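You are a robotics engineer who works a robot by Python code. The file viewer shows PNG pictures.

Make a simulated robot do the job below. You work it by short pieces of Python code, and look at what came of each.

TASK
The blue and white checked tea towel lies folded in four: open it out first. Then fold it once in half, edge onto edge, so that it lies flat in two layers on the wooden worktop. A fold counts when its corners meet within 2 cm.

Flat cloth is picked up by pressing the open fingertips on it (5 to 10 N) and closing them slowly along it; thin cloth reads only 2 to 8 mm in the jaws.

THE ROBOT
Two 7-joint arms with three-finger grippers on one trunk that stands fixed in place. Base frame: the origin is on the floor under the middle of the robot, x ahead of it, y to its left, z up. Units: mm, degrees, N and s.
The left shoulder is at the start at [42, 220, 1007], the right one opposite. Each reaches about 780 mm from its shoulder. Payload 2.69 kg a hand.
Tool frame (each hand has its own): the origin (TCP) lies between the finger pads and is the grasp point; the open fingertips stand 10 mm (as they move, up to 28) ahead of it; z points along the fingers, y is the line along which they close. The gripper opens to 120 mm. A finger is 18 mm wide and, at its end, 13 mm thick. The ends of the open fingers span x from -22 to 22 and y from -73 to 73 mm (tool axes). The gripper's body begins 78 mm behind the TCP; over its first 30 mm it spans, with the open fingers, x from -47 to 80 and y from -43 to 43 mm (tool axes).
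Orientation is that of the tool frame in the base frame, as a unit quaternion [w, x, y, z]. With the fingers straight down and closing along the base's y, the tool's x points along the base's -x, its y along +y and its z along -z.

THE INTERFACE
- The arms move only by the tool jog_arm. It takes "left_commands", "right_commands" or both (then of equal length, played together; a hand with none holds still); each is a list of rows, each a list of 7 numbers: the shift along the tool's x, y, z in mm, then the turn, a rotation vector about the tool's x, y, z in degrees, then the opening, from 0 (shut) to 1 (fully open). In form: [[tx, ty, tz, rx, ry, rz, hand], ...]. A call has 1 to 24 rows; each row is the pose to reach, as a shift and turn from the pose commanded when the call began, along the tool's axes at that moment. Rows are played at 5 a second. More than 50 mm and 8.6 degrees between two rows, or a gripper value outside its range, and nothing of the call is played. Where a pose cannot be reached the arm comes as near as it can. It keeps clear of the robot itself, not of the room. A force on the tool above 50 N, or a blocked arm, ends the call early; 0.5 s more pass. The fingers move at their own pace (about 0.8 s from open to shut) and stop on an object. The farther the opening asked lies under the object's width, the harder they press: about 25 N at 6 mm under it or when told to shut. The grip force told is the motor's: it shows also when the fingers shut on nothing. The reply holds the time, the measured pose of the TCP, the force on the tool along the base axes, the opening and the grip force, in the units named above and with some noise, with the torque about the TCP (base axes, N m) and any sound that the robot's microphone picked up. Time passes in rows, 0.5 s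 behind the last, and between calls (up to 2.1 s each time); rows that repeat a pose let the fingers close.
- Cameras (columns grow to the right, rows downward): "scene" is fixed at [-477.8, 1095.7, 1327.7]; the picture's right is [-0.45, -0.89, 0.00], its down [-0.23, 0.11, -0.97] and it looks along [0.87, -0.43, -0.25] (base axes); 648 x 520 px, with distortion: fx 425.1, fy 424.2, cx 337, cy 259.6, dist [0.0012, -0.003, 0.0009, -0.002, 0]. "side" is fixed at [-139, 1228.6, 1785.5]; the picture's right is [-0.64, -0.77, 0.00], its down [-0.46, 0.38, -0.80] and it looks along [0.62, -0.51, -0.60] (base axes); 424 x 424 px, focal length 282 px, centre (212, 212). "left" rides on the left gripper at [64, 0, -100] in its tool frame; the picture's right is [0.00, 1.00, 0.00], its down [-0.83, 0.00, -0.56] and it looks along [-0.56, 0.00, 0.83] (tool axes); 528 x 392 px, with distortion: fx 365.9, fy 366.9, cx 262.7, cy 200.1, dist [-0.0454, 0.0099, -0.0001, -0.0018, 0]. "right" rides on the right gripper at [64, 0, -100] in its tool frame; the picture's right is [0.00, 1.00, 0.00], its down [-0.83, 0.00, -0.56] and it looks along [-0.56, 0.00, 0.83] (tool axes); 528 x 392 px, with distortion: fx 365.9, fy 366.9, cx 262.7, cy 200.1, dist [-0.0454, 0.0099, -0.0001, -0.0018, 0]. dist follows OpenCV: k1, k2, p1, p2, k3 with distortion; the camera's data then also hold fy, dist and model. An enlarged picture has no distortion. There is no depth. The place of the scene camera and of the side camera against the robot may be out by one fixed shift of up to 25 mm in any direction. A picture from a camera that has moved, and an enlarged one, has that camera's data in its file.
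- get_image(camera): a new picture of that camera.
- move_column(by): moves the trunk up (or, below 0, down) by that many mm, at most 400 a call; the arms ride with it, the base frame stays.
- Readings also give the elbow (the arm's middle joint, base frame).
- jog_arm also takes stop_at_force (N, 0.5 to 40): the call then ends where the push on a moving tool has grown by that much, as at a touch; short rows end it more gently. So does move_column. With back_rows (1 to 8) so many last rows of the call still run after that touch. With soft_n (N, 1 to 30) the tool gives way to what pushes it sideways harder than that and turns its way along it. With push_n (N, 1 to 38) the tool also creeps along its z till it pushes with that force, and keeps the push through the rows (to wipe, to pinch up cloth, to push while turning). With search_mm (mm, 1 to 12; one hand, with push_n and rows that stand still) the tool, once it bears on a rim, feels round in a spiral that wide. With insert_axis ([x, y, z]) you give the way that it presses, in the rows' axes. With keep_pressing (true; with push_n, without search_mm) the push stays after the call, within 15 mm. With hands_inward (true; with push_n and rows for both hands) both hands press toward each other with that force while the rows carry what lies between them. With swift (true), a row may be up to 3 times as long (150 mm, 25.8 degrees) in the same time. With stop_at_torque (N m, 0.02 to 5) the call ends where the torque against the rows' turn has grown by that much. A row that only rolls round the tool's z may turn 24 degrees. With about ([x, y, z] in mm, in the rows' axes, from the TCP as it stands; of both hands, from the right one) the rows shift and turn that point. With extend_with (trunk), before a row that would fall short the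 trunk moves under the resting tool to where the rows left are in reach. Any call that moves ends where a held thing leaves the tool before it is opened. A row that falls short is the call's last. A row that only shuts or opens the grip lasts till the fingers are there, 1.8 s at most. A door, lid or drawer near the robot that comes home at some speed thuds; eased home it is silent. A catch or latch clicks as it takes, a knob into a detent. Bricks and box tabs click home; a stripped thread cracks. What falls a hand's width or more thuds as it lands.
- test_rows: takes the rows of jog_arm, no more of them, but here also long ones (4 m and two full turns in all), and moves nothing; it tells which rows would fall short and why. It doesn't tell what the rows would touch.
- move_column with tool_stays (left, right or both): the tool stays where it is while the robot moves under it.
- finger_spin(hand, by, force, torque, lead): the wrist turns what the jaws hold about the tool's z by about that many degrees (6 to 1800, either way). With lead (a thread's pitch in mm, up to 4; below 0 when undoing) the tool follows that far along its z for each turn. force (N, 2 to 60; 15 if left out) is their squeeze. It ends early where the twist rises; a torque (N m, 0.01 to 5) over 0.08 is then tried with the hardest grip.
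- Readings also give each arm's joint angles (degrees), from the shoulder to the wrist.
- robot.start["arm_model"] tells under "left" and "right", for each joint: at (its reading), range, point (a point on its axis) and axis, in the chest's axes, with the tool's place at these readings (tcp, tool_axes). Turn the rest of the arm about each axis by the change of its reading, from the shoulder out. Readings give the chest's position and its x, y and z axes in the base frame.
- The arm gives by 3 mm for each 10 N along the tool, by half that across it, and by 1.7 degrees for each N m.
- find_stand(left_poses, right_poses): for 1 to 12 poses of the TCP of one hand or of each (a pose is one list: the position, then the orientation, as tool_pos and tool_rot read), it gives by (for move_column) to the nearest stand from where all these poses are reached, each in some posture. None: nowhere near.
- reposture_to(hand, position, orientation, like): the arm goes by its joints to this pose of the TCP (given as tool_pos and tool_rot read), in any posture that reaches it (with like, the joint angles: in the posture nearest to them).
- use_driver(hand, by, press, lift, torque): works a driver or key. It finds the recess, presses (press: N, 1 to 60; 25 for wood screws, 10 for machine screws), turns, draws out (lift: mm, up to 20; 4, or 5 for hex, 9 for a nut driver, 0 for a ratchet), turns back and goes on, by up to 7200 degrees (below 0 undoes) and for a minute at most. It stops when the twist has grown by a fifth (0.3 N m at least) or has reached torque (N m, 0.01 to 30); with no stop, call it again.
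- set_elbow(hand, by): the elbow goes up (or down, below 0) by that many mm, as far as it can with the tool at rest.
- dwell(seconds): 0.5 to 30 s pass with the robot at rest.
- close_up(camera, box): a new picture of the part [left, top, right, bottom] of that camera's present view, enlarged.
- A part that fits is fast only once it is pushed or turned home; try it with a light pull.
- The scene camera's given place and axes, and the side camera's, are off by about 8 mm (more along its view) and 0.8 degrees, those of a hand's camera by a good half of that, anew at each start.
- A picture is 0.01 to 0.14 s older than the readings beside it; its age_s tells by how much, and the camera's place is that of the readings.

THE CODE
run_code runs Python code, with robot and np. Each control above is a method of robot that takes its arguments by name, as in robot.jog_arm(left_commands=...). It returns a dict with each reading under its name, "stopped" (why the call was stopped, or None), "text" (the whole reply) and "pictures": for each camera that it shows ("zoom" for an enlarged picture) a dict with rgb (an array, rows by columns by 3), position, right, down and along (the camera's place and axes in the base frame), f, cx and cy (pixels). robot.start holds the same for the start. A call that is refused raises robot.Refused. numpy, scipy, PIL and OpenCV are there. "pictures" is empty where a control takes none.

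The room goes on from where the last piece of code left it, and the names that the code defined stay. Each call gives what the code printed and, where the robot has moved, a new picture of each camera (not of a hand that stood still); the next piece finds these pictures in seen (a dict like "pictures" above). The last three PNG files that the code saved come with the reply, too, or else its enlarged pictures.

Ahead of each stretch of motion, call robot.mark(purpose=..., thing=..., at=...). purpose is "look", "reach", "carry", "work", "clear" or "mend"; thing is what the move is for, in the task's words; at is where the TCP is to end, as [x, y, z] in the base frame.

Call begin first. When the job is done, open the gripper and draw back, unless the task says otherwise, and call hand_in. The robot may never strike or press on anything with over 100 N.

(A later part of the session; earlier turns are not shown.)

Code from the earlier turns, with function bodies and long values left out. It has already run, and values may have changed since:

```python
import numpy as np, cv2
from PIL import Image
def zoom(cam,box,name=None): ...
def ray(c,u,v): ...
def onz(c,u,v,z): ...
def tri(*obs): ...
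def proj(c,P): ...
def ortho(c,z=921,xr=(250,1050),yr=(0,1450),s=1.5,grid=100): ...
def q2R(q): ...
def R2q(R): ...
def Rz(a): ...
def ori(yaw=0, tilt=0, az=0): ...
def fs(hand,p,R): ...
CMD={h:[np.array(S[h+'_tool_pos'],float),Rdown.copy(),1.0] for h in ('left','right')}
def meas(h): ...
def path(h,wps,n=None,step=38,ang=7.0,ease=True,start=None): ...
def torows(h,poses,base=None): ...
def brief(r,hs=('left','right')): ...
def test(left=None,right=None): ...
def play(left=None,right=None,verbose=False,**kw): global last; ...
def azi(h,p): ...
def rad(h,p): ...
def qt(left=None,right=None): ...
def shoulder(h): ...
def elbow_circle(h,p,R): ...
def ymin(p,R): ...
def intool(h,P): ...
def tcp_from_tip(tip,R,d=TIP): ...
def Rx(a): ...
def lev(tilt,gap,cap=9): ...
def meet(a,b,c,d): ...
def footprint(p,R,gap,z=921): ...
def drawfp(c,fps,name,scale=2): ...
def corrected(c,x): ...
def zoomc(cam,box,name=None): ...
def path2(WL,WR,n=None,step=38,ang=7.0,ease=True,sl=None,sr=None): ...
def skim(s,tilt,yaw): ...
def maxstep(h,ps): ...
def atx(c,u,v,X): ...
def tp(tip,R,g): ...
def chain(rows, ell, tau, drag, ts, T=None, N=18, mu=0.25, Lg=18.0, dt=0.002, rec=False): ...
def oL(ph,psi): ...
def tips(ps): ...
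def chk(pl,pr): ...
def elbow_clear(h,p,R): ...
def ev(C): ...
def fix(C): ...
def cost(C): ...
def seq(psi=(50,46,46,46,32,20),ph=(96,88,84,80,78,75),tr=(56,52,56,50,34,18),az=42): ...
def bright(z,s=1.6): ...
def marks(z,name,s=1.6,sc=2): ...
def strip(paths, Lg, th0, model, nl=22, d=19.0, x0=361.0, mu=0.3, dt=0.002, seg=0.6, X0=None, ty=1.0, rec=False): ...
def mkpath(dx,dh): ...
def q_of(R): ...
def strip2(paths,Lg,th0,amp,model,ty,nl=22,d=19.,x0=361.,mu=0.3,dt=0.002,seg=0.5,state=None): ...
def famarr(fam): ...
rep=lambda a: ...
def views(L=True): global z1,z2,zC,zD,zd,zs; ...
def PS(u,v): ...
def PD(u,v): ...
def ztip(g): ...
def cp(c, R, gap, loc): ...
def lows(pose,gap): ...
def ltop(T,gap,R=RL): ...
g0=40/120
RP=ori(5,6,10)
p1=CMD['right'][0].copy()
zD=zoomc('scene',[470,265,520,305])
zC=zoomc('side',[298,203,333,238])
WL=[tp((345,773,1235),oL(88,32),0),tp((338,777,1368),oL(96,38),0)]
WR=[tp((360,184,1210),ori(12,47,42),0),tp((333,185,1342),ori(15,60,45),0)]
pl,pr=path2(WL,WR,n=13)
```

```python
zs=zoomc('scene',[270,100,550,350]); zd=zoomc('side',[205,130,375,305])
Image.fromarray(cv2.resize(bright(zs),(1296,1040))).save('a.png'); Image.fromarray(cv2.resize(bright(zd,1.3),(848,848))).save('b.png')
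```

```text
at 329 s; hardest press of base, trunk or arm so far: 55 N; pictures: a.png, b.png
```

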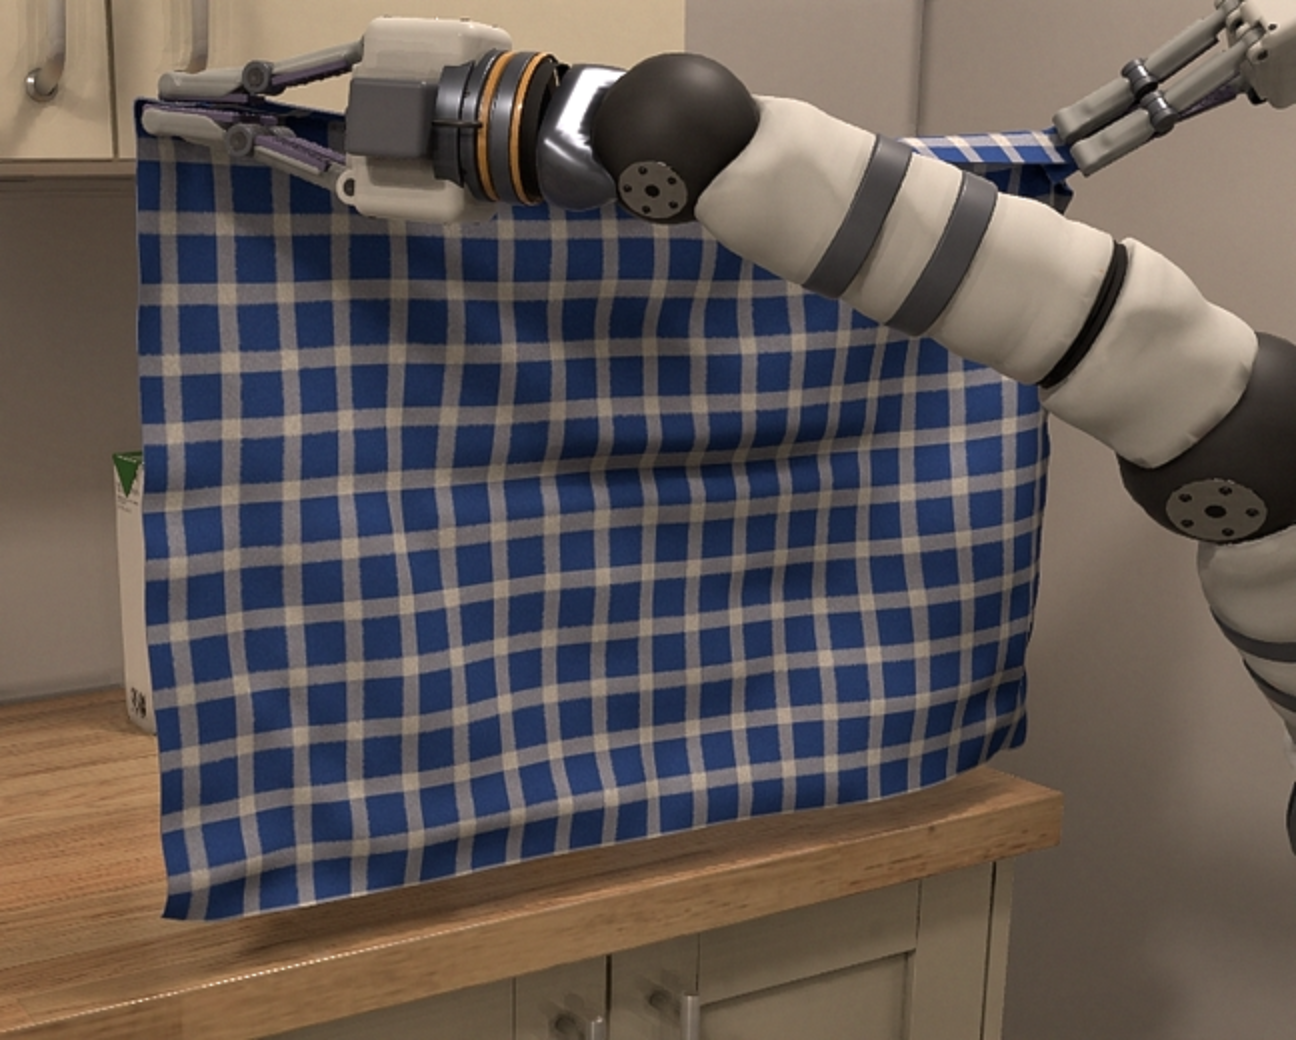

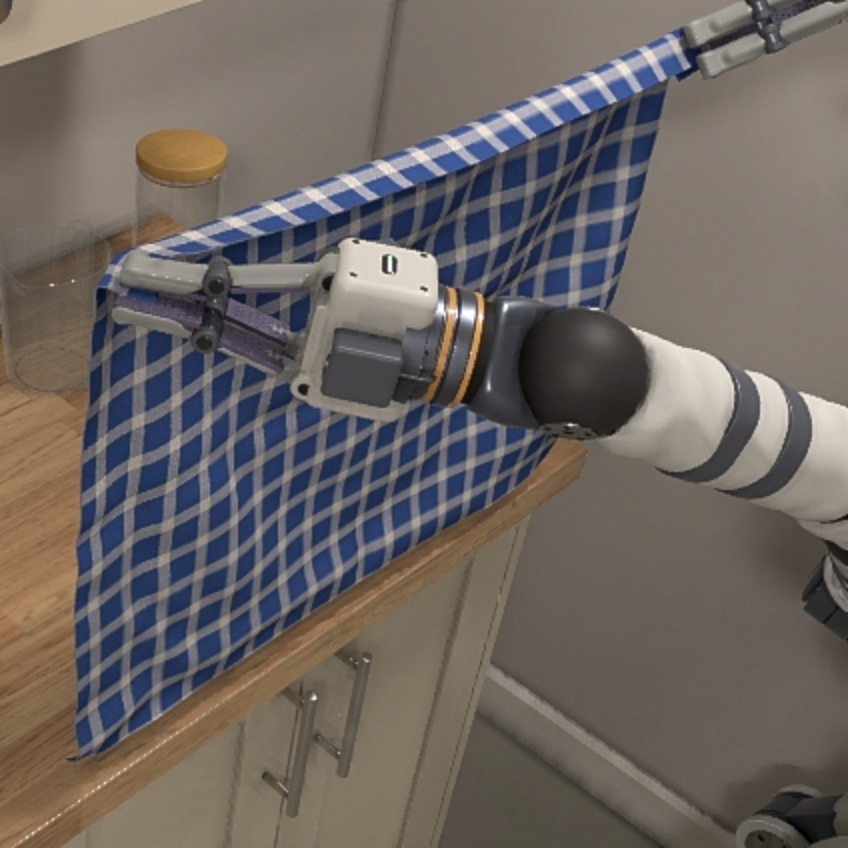

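```python
print('LB',tri((zs,164/2,917/2),(zd,69/2,759/2)))
z1=zoomc('scene',[280,270,400,335]); z2=zoomc('side',[208,235,268,295])
pA=marks(z1,'a.png'); pB=marks(z2,'b.png',1.3)
z3=zoomc('scene',[440,235,530,310]); z4=zoomc('side',[280,205,330,255])
Image.fromarray(np.hstack([cv2.resize(bright(z3),(972,780)),cv2.resize(bright(z4,1.3),(780,780))])).save('c.png')
```

```text
LB (array([357.3, 790.2, 957.6]), [0.2, 0.2])
at 330 s; hardest press of base, trunk or arm so far: 55 N; pictures: a.png, b.png, c.png
```

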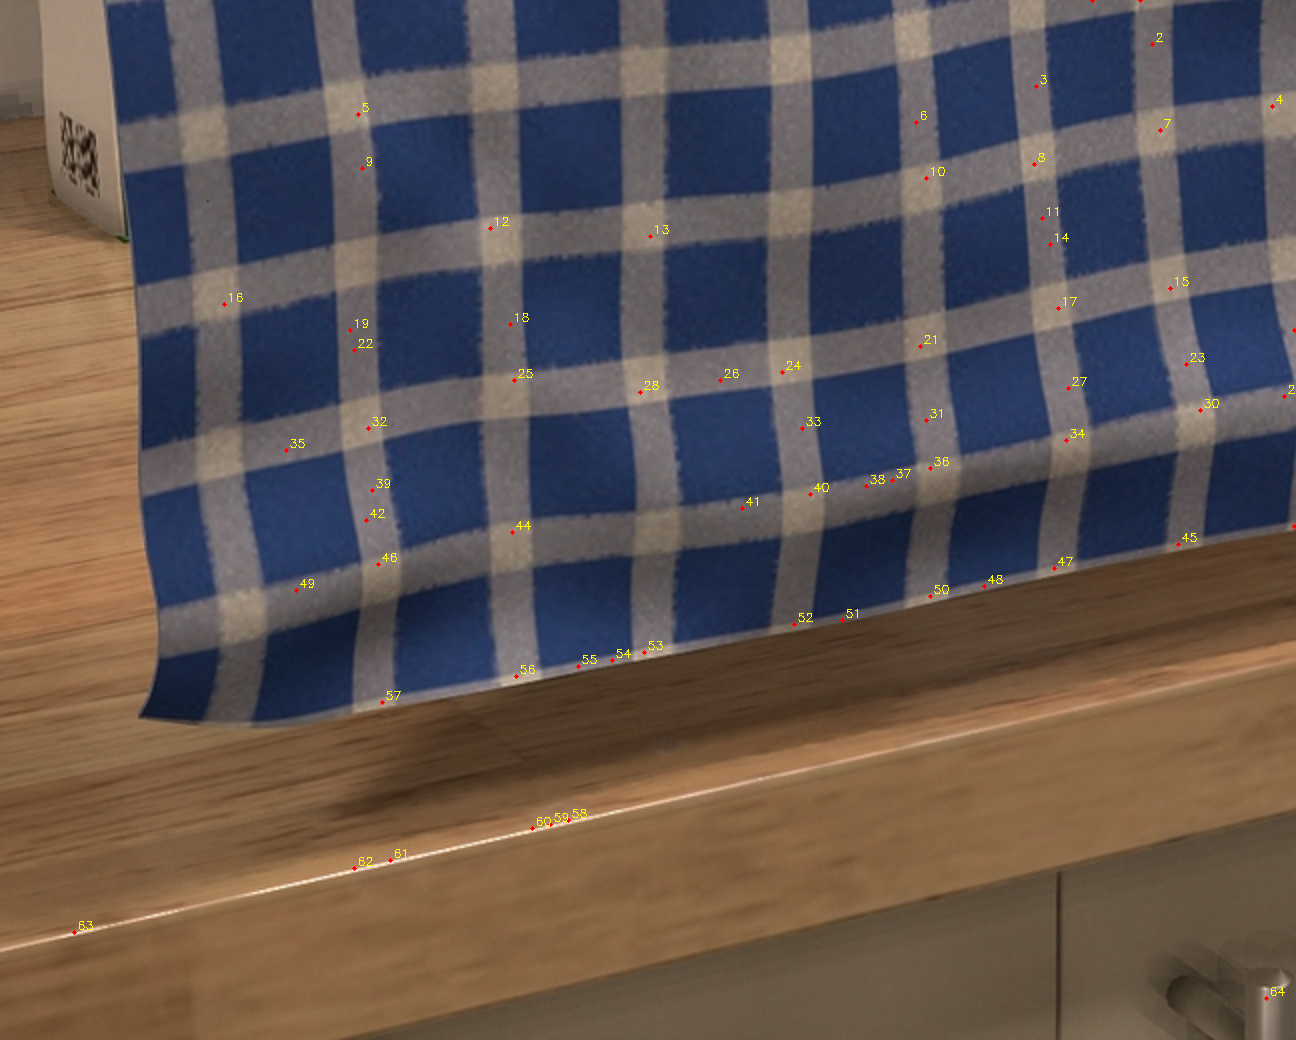

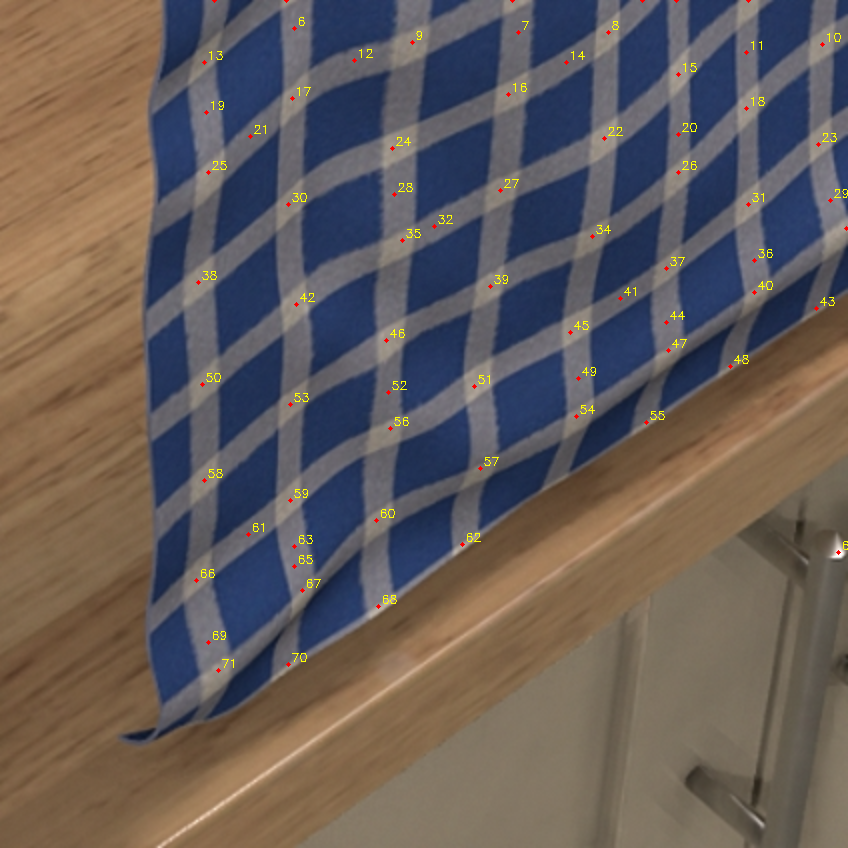

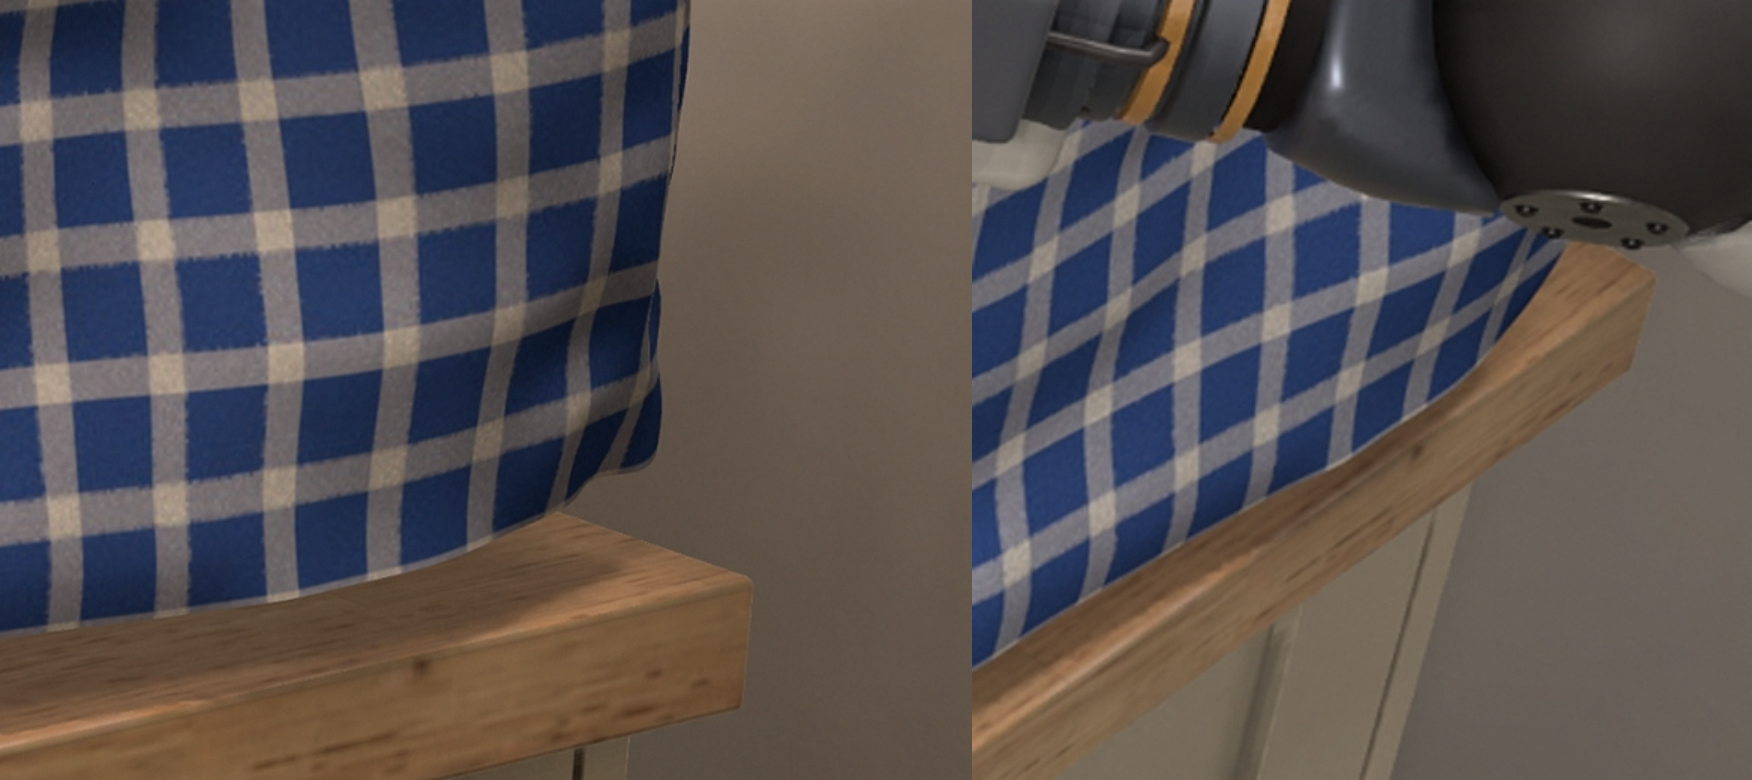

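```python
Sx=[(628,465),(560,503),(480,543),(385,577),(283,597),(172,612),(65,627)]
Sd=[(1488,352),(1417,409),(1343,463),(1258,503),(1178,543),(1093,592),(1008,642)]
for sh in (0,1,2):
    print(sh,[ (tri((z3,*PS(*a)),(z4,*PD(*b)))[0].round().tolist(),tri((z3,*PS(*a)),(z4,*PD(*b)))[1][0]) for a,b in zip(Sx[sh:],Sd)])
for a,b in ((57,70),(56,68),(53,62),(50,55),(47,48),(45,43),(46,67),(44,60),(36,47),(30,None)):
    if b: print(a,tri((z1,*pA[a]),(z2,*pB[b])))
Rr=robot.get_image(camera='right')['pictures']['right']; print(proj(Rr,[[380,150,970],[350,150,1000],[350,150,1100]]))
```

```text
0 [([322.0, 228.0, 966.0], 20.1), ([324.0, 252.0, 958.0], 22.7), ([328.0, 278.0, 949.0], 24.0), ([338.0, 301.0, 941.0], 24.6), ([343.0, 330.0, 939.0], 24.5), ([345.0, 366.0, 940.0], 24.8), ([346.0, 400.0, 942.0], 25.5)]
1 [([330.0, 230.0, 958.0], 10.3), ([332.0, 257.0, 950.0], 11.5), ([334.0, 288.0, 945.0], 11.5), ([340.0, 317.0, 942.0], 12.1), ([344.0, 350.0, 943.0], 11.3), ([346.0, 384.0, 944.0], 12.1)]
2 [([335.0, 238.0, 952.0], 1.0), ([336.0, 271.0, 948.0], 1.1), ([334.0, 308.0, 949.0], 0.8), ([339.0, 340.0, 949.0], 0.9), ([343.0, 372.0, 949.0], 1.2)]
57 (array([348.8, 741.3, 953.4]), [0.2, 0.2])
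56 (array([347.9, 710.5, 953.5]), [0.1, 0.1])
53 (array([349.7, 678.6, 952.2]), [0.4, 0.4])
50 (array([349.2, 608.1, 951.6]), [0.1, 0.1])
47 (array([348.2, 576. , 952.7]), [0.3, 0.3])
45 (array([348. , 541.9, 952.7]), [1.3, 1.3])
46 (array([344.8, 742.2, 985.9]), [0.4, 0.4])
44 (array([350.6, 709.9, 984.6]), [0.7, 0.7])
36 (array([344.5, 609.6, 983.9]), [1.0, 1.0])
[[-239.86035044 -596.87249306]
 [-306.30764874 -766.80432169]
 [ -96.30068866 -368.2605095 ]]
at 330 s; hardest press of base, trunk or arm so far: 55 N; pictures: none, as the robot has not moved
```

```python
for xb,yb,t1,t2,t3 in ((304,168,60,54,49),(304,160,60,54,49),(308,168,60,54,49),(298,155,60,55,50),(304,168,58,52,46)):
    dy=yb-185
    pl=[tp((330,777+dy*.3,1366),oL(96,38),0),tp((xb+12,777+dy*.85,1360),oL(95.5,38),0),tp((xb+7,777+dy,1343),oL(95,38),0),tp((xb+6,777+dy,1318),oL(94,38),0),tp((xb+7,777+dy,1298),oL(93,38),0),tp((xb+8,777+dy,1292),oL(92.5,38),0)]
    pr=[tp((325,185+dy*.3,1341),ori(15,60,45),0),tp((xb+6,185+dy*.85,1335),ori(15,t1,45),0),tp((xb+1,yb,1318),ori(15,(t1+t2)/2,45),0),tp((xb,yb,1293),ori(15,t2,45),0),tp((xb+1,yb,1273),ori(14,(t2+t3)/2,45),0),tp((xb+2,yb,1267),ori(14,t3,45),0)]
    print(xb,yb,t1,t2,t3,end=' '); chk(pl,pr)
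```

```text
304 168 60 54 49 n 6 right hand would fall short: row 3, 4, 5, 6 (row 3: the arm would meet the robot's body; short by 12.0 mm and 2.0 degrees; the last pose is in reach with the trunk moved by 50.0 mm; with extend_with the robot looks for a place from which the rows are in reach) | ymin -193 | span 593.0 593.0 | steps (np.float64(24.6), np.float64(1.0)) (np.float64(23.9), np.float64(3.0))
304 160 60 54 49 n 6 right hand would fall short: row 3, 4, 5, 6 (row 3: the arm would meet the robot's body; short by 17.0 mm and 3.0 degrees; the last pose is in reach with the trunk moved by 50.0 mm; with extend_with the robot looks for a place from which the rows are in reach) | ymin -201 | span 593.0 593.0 | steps (np.float64(24.6), np.float64(1.0)) (np.float64(23.9), np.float64(3.0))
308 168 60 54 49 n 6 right hand would fall short: row 3, 4, 5, 6 (row 3: the arm would meet the robot's body; short by 5.0 mm and 1.0 degrees; the last pose is in reach with the trunk moved by 50.0 mm; with extend_with the robot looks for a place from which the rows are in reach) | ymin -192 | span 593.0 593.0 | steps (np.float64(24.6), np.float64(1.0)) (np.float64(23.9), np.float64(3.0))
298 155 60 55 50 n 6 right hand would fall short: row 2, 3, 4, 5, 6 (row 2: the arm would meet the robot's body; short by 7.0 mm and 0.0 degrees; the last pose is in reach with the trunk moved by 50.0 mm; with extend_with the robot looks for a place from which the rows are in reach) | ymin -212 | span 593.0 593.0 | steps (np.float64(26.6), np.float64(1.0)) (np.float64(27.4), np.float64(2.7))
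304 168 58 52 46 n 6 right hand would fall short: row 3, 4, 5, 6 (row 3: the arm would meet the robot's body; short by 6.0 mm and 1.0 degrees; the last pose is in reach with the trunk moved by 50.0 mm; with extend_with the robot looks for a place from which the rows are in reach) | ymin -180 | span 593.0 593.0 | steps (np.float64(24.6), np.float64(1.0)) (np.float64(23.9), np.float64(3.2))
at 330 s; hardest press of base, trunk or arm so far: 55 N; pictures: scene, side
```

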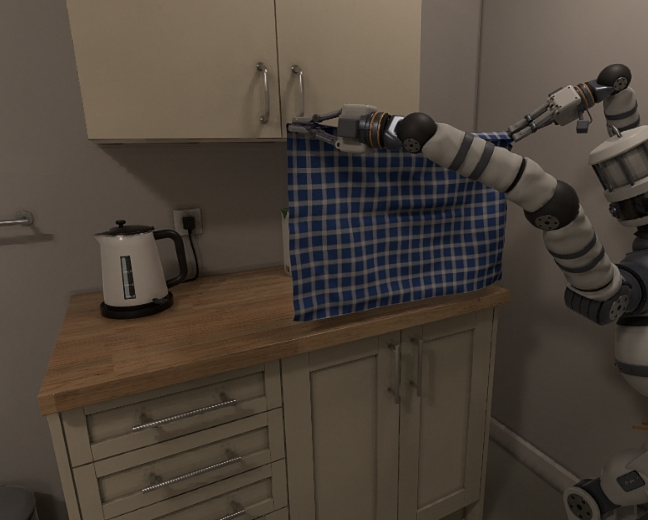

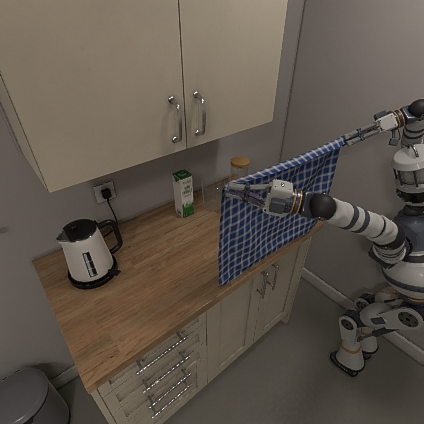

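```python
def dip(xb,yb,t1,t2,t3,az):
    dy=yb-185
    pl=[tp((330,777+dy*.3,1366),oL(96,38),0),tp((xb+12,777+dy*.85,1360),oL(95.5,38),0),tp((xb+7,777+dy,1343),oL(95,38),0),tp((xb+6,777+dy,1318),oL(94,38),0),tp((xb+7,777+dy,1298),oL(93,38),0),tp((xb+8,777+dy,1292),oL(92.5,38),0)]
    pr=[tp((325,185+dy*.3,1341),ori(15,60,45+(az-45)*.3),0),tp((xb+6,185+dy*.85,1335),ori(15,t1,45+(az-45)*.7),0),tp((xb+1,yb,1318),ori(15,(t1+t2)/2,az),0),tp((xb,yb,1293),ori(15,t2,az),0),tp((xb+1,yb,1273),ori(14,(t2+t3)/2,az),0),tp((xb+2,yb,1267),ori(14,t3,az),0)]
    return pl,pr
for xb,yb in ((304,175),(304,185),(298,180)):
  for az in (52,58):
    for ts in ((58,52,46),(56,49,43)):
        pl,pr=dip(xb,yb,*ts,az); t=qt(pl,pr); print(xb,yb,az,ts,round(min(ymin(p,R) for p,R,g in pr)),maxstep('right',pr)[1],t[:150])
z3=zoomc('scene',[440,235,530,310]); z4=zoomc('side',[280,205,330,255])
Image.fromarray(np.hstack([cv2.resize(bright(z3),(972,780)),cv2.resize(bright(z4,1.3),(780,780))])).save('c.png')
```

```text
304 175 52 (58, 52, 46) -185 3.6 right hand would fall short: row 4, 5, 6 (row 4: the arm would meet the robot's body; short by 13.0 mm and 2.0 degrees; the last pose is in reach with
304 175 52 (56, 49, 43) -167 4.8 right hand would fall short: row 5 (row 5: the arm would meet the robot's body; short by 15.0 mm and 2.0 degrees; another posture of the arm reaches t
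304 175 58 (58, 52, 46) -193 5.5 right hand would fall short: row 5 (row 5: the arm would meet the robot's body; short by 15.0 mm and 2.0 degrees; another posture of the arm reaches t
304 175 58 (56, 49, 43) -174 6.4 every row is in reach
304 185 52 (58, 52, 46) -174 3.6 right hand would fall short: row 5, 6 (row 5: the arm would meet the robot's body; short by 21.0 mm and 3.0 degrees; another posture of the arm reache
304 185 52 (56, 49, 43) -158 4.8 every row is in reach
304 185 58 (58, 52, 46) -182 5.5 every row is in reach
304 185 58 (56, 49, 43) -162 6.4 every row is in reach
298 180 52 (58, 52, 46) -181 3.6 right hand would fall short: row 4, 5, 6 (row 4: the arm would meet the robot's body; short by 22.0 mm and 3.0 degrees; the last pose is in reach with
298 180 52 (56, 49, 43) -163 4.8 right hand would fall short: row 4, 5, 6 (row 4: the arm would meet the robot's body; short by 7.0 mm and 1.0 degrees; the last pose is in reach with 
298 180 58 (58, 52, 46) -189 5.5 right hand would fall short: row 4, 5, 6 (row 4: the arm would meet the robot's body; short by 7.0 mm and 1.0 degrees; the last pose is in reach with 
298 180 58 (56, 49, 43) -170 6.4 right hand would fall short: row 5 (row 5: the arm would meet the robot's body; short by 7.0 mm and 1.0 degrees; another posture of the arm reaches th
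at 330 s; hardest press of base, trunk or arm so far: 55 N; pictures: scene, side, c.png
```

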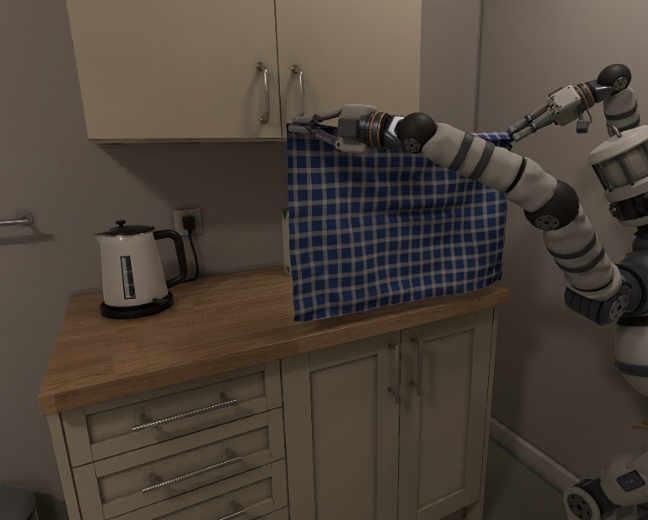

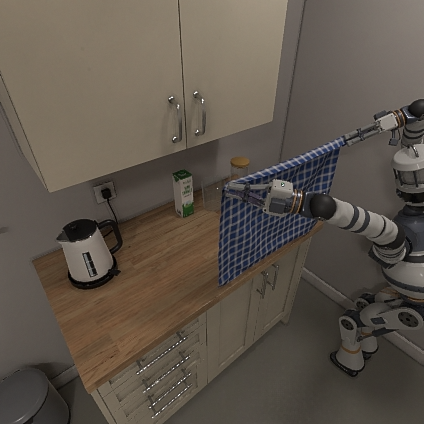

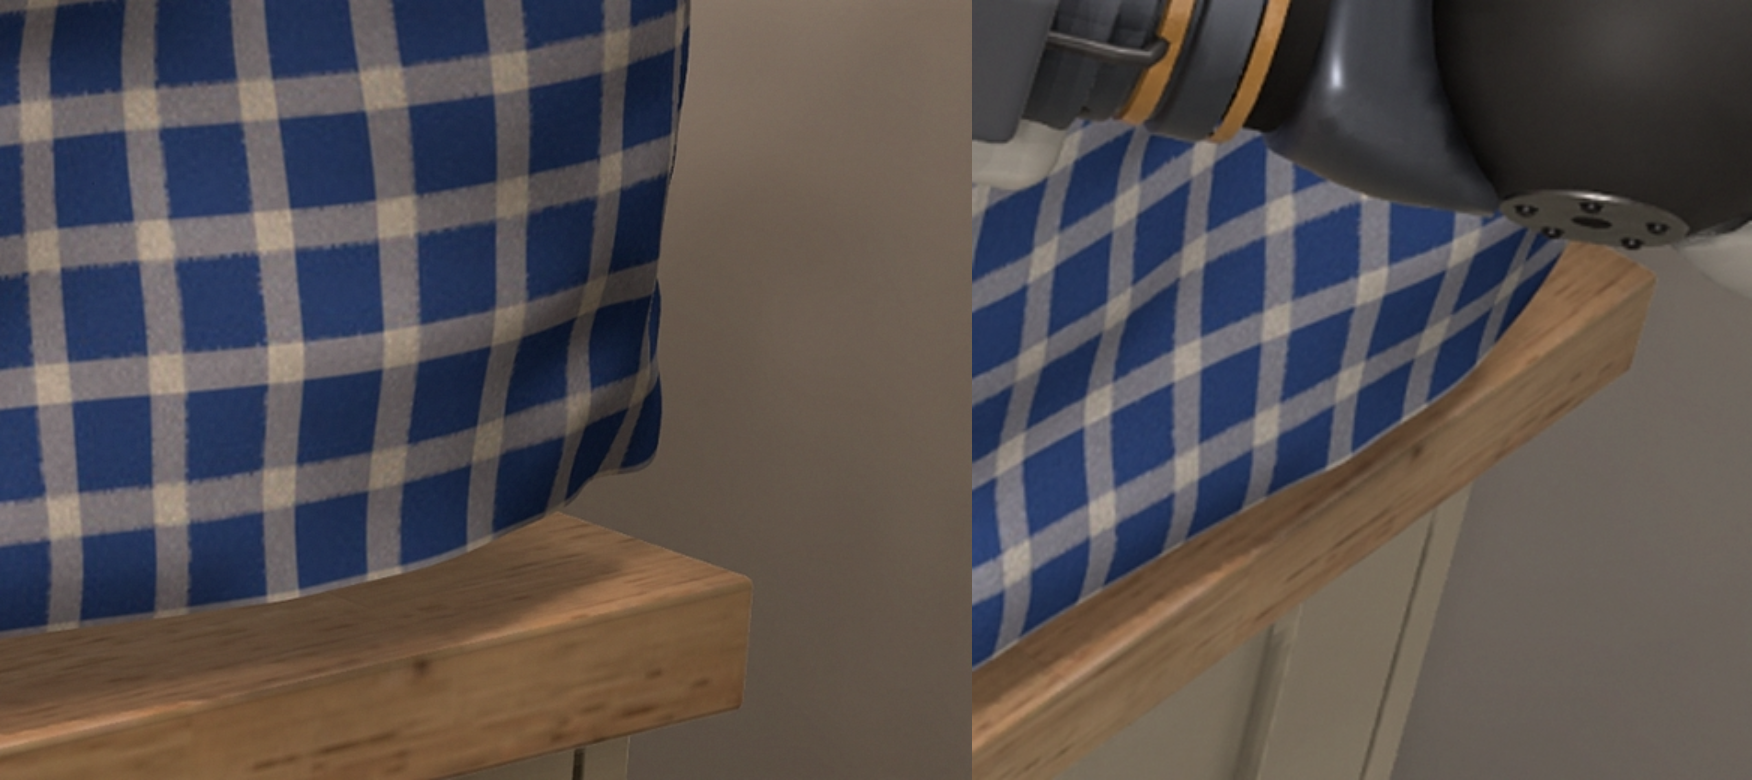

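```python
pl,pr=dip(304,185,57,50,44,58)
if chk(pl,pr):
    robot.mark(purpose='work',thing='tea towel: lower its bottom edge in front of the worktop',at=[float(v) for v in pl[-1][0]])
    r=play(pl,pr)
    z3=zoomc('scene',[440,250,540,330]); z4=zoomc('side',[280,200,345,265])
    Image.fromarray(np.hstack([cv2.resize(bright(z3),(972,780)),cv2.resize(bright(z4,1.3),(780,780))])).save('b.png')
    z1=zoomc('scene',[280,295,380,375]); z2=zoomc('side',[205,255,275,325])
    Image.fromarray(np.hstack([cv2.resize(bright(z1),(972,780)),cv2.resize(bright(z2,1.3),(780,780))])).save('a.png')
```

```text
n 6 every row is in reach | ymin -168 | span 593.0 593.0 | steps (np.float64(24.6), np.float64(1.0)) (np.float64(23.8), np.float64(5.9))
t 332.0 stopped: None
  left [292.2, 760.9, 1287.8] [0.649, -0.624, 0.301, -0.313] F [0.0, -0.7, 0.0] gap 2.1 grip 24.8 
    J [50.4, 141.3, 136.9, 68.1, -3.5, -14.1, 47.3] elb [-33.3, 417.2, 1203.4]
  right [297.2, 166.8, 1283.5] [0.234, -0.112, 0.92, 0.295] F [0.3, 1.3, -0.5] gap 2.3 grip 21.7 
    J [166.3, -11.8, 128.0, 46.0, -77.7, -96.2, 67.2] elb [195.7, -140.6, 1236.1]
at 333 s; hardest press of base, trunk or arm so far: 55 N; pictures: scene, right, left, side, b.png, a.png
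```

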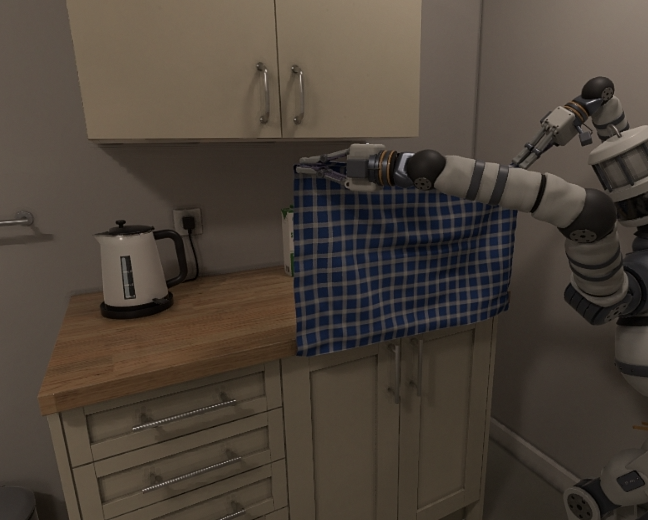

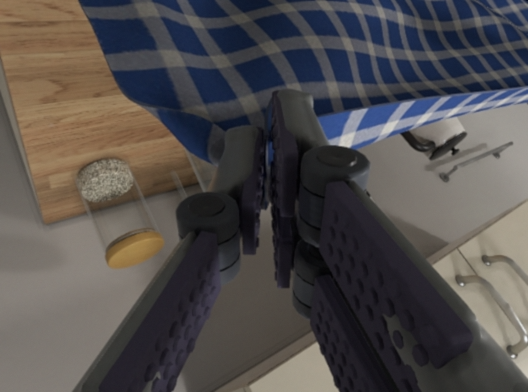

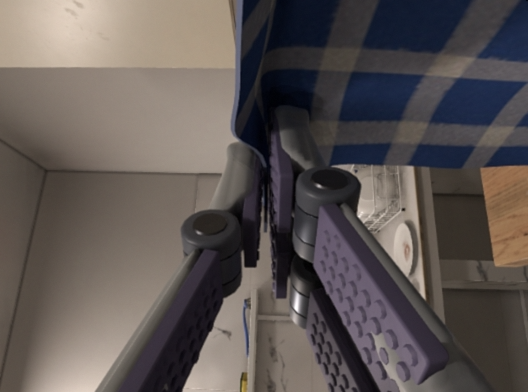

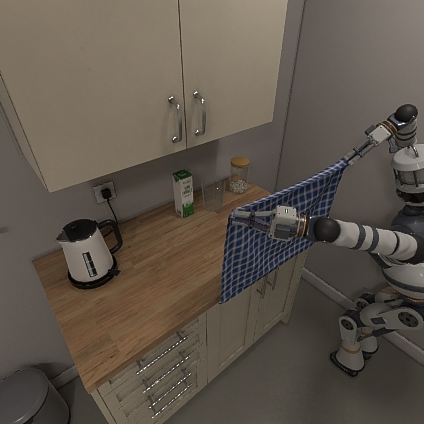

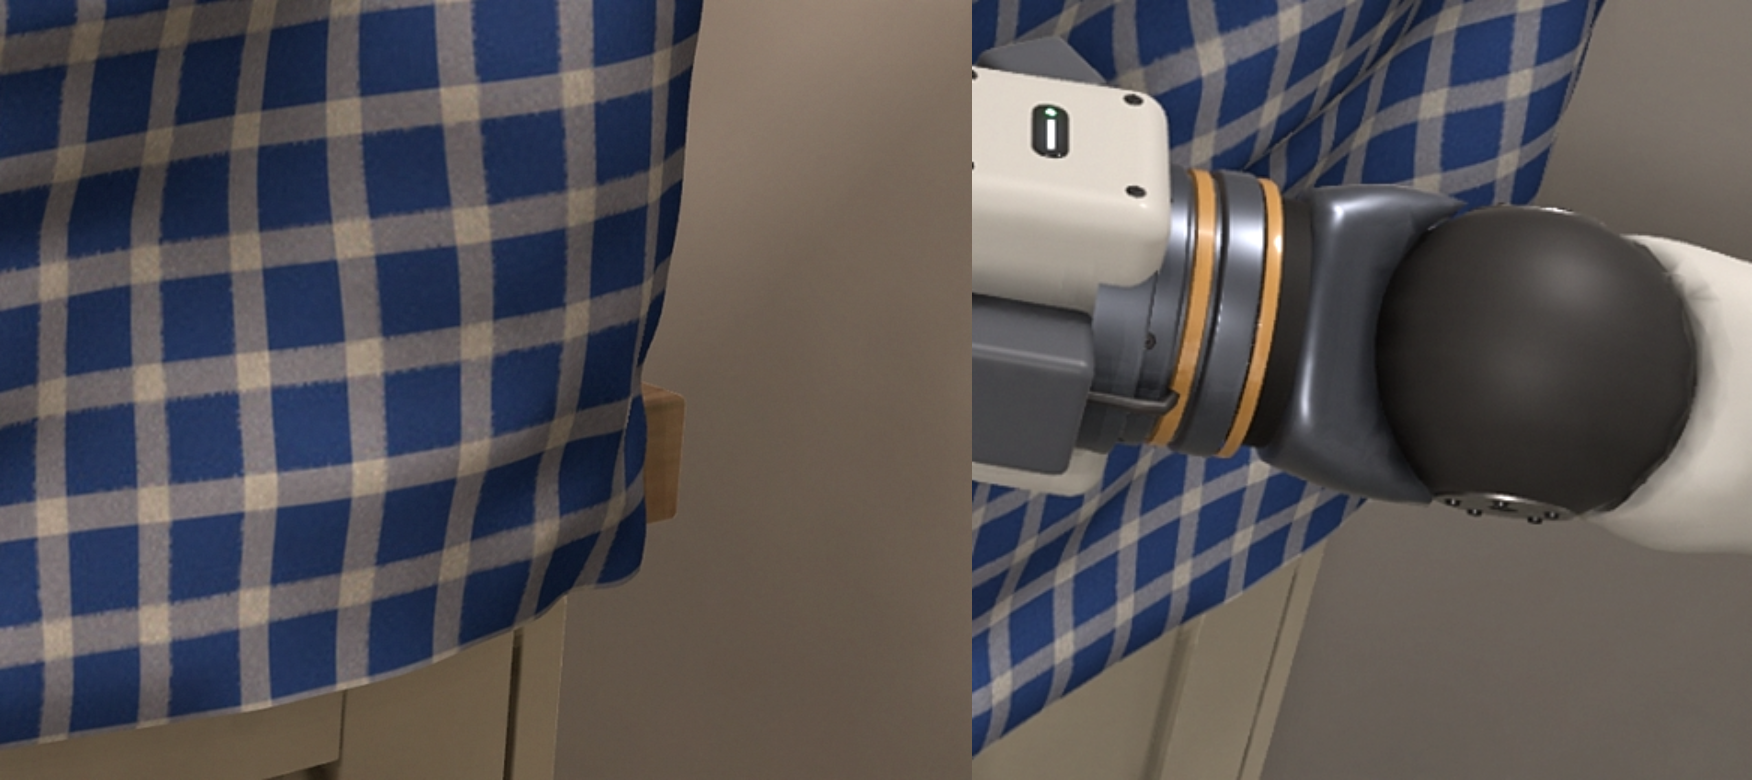

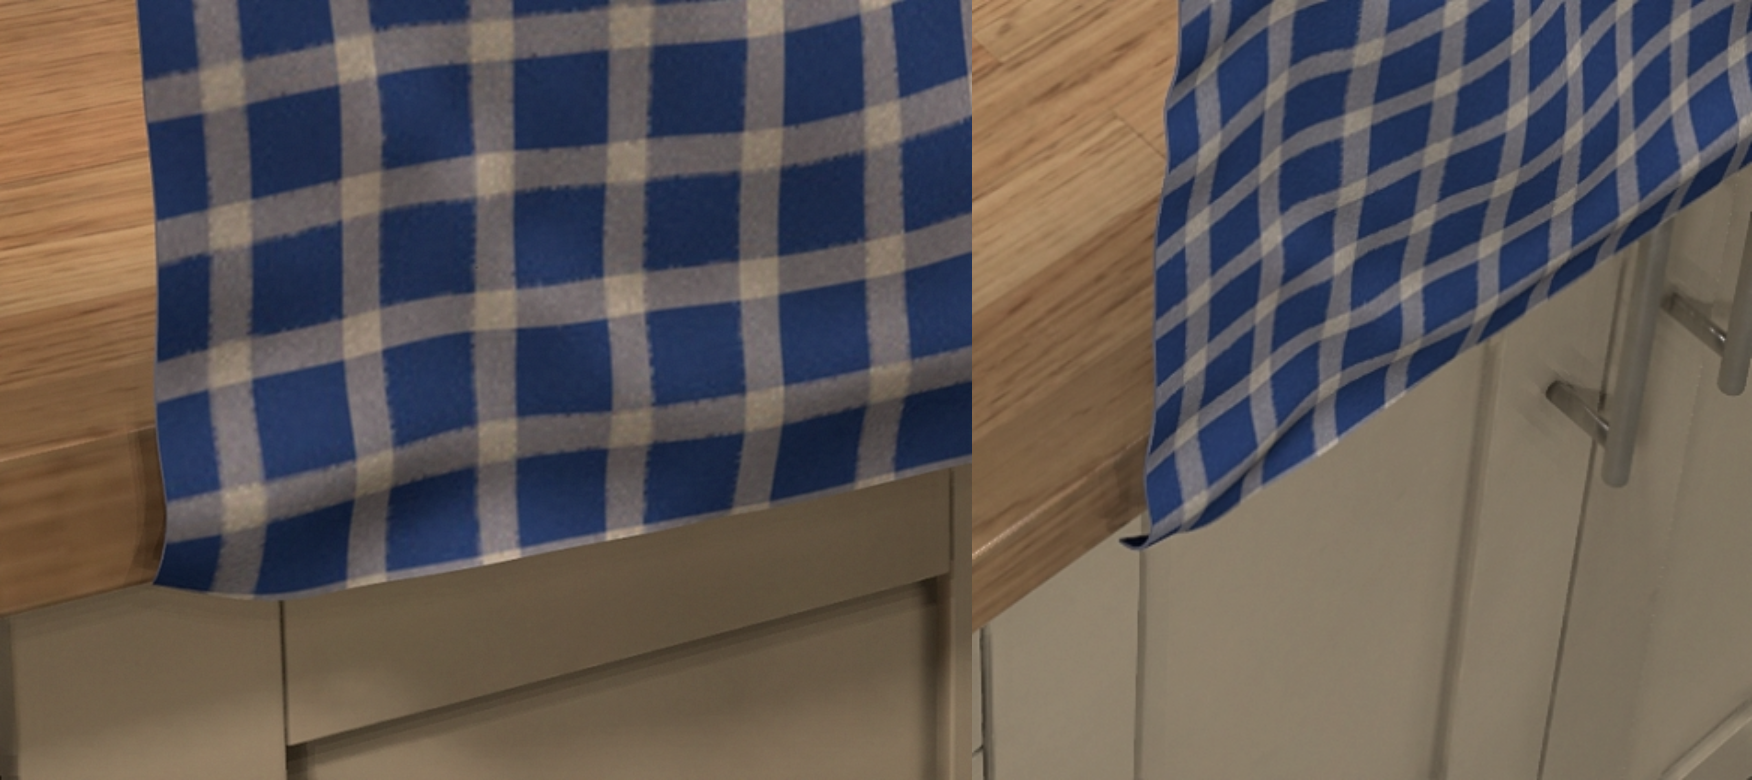

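```python
WL=[tp((345,778,1289),oL(91,38),0),tp((404,780,1275),oL(89,40),0),tp((484,781,1243),oL(87,43),0),tp((536,781,1219),oL(87,45),0)]
WR=[tp((339,186,1264),ori(14,46,54),0),tp((398,188,1248),ori(13,50,46),0),tp((477,189,1216),ori(12,53,43),0),tp((528,189,1192),ori(12,56,42),0)]
pl,pr=path2(WL,WR,n=16)
ok=chk(pl,pr)
WL2=WL+[tp((566,783,1172),oL(86,46),0),tp((572,784,1125),oL(83,46),0),tp((505,784,1075),oL(80,34),0),tp((425,784,995),oL(78,18),0),tp((383,784,942),oL(78,10),0)]
WR2=WR+[tp((560,190,1146),ori(12,55,42),0),tp((566,190,1098),ori(10,50,42),0),tp((498,190,1048),ori(9,39,42),0),tp((418,190,975),ori(7,20,36),0),tp((375,190,925),ori(5,9,15),0)]
a,b=path2(WL2,WR2,n=24,ease=False); print(qt(a,b))
if ok:
    robot.mark(purpose='work',thing='tea towel: draw its bottom edge up onto the worktop',at=[float(v) for v in pl[-1][0]])
    r=play(pl,pr)
```

```text
n 16 every row is in reach | ymin -152 | span 592.0 593.0 | steps (np.float64(16.9), np.float64(0.8)) (np.float64(16.4), np.float64(2.0))
right hand would fall short: row 23, 24 (row 23: the arm would meet the robot's body; short by 19.0 mm and 4.0 degrees; no clear posture reaches the last pose from here; it does with the tool turned by [10.0, 11.0, 2.0] degrees about the base axes; with extend_with the robot looks for a place from which the rows are in reach)
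t 337.2 stopped: None
  left [517.7, 764.9, 1216.6] [-0.635, 0.672, -0.278, 0.262] F [-0.6, -1.5, -0.4] gap 2.1 grip 25.4 
    J [-11.8, 142.7, 147.0, 34.2, 12.6, -10.7, 71.4] elb [190.5, 406.4, 1172.2]
  right [513.1, 173.9, 1204.1] [0.379, -0.092, 0.877, 0.28] F [0.5, 2.4, -0.2] gap 2.3 grip 22.3 
    J [147.7, -10.4, 113.3, 45.1, -95.6, -71.8, 52.4] elb [270.9, -143.7, 1169.9]
at 337 s; hardest press of base, trunk or arm so far: 55 N; pictures: scene, right, left, side
```

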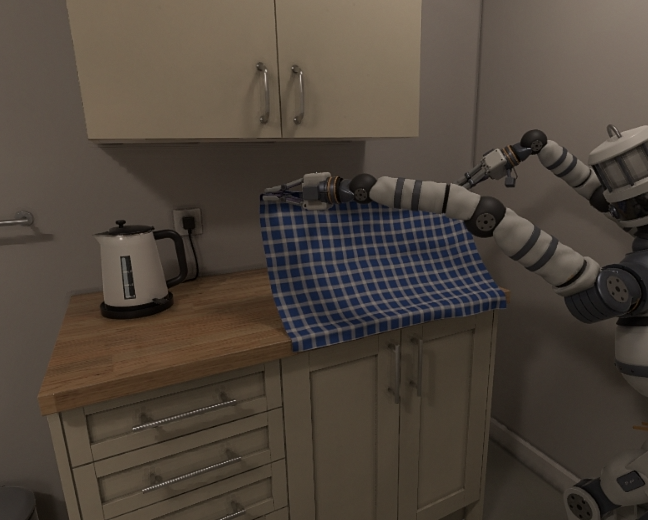

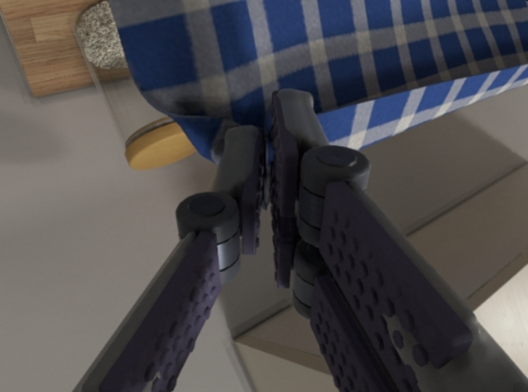

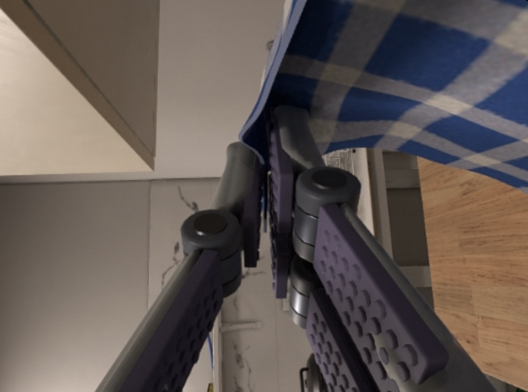

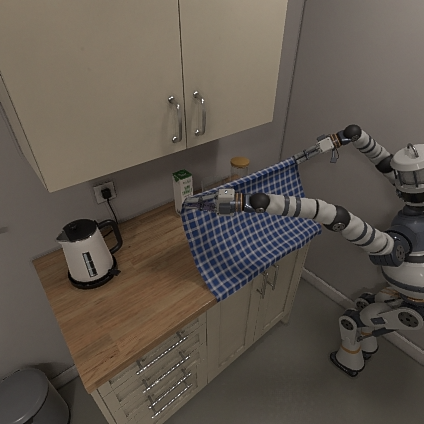

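```python
views()
```

```text
at 338 s; hardest press of base, trunk or arm so far: 55 N; pictures: a.png, b.png, c.png
```

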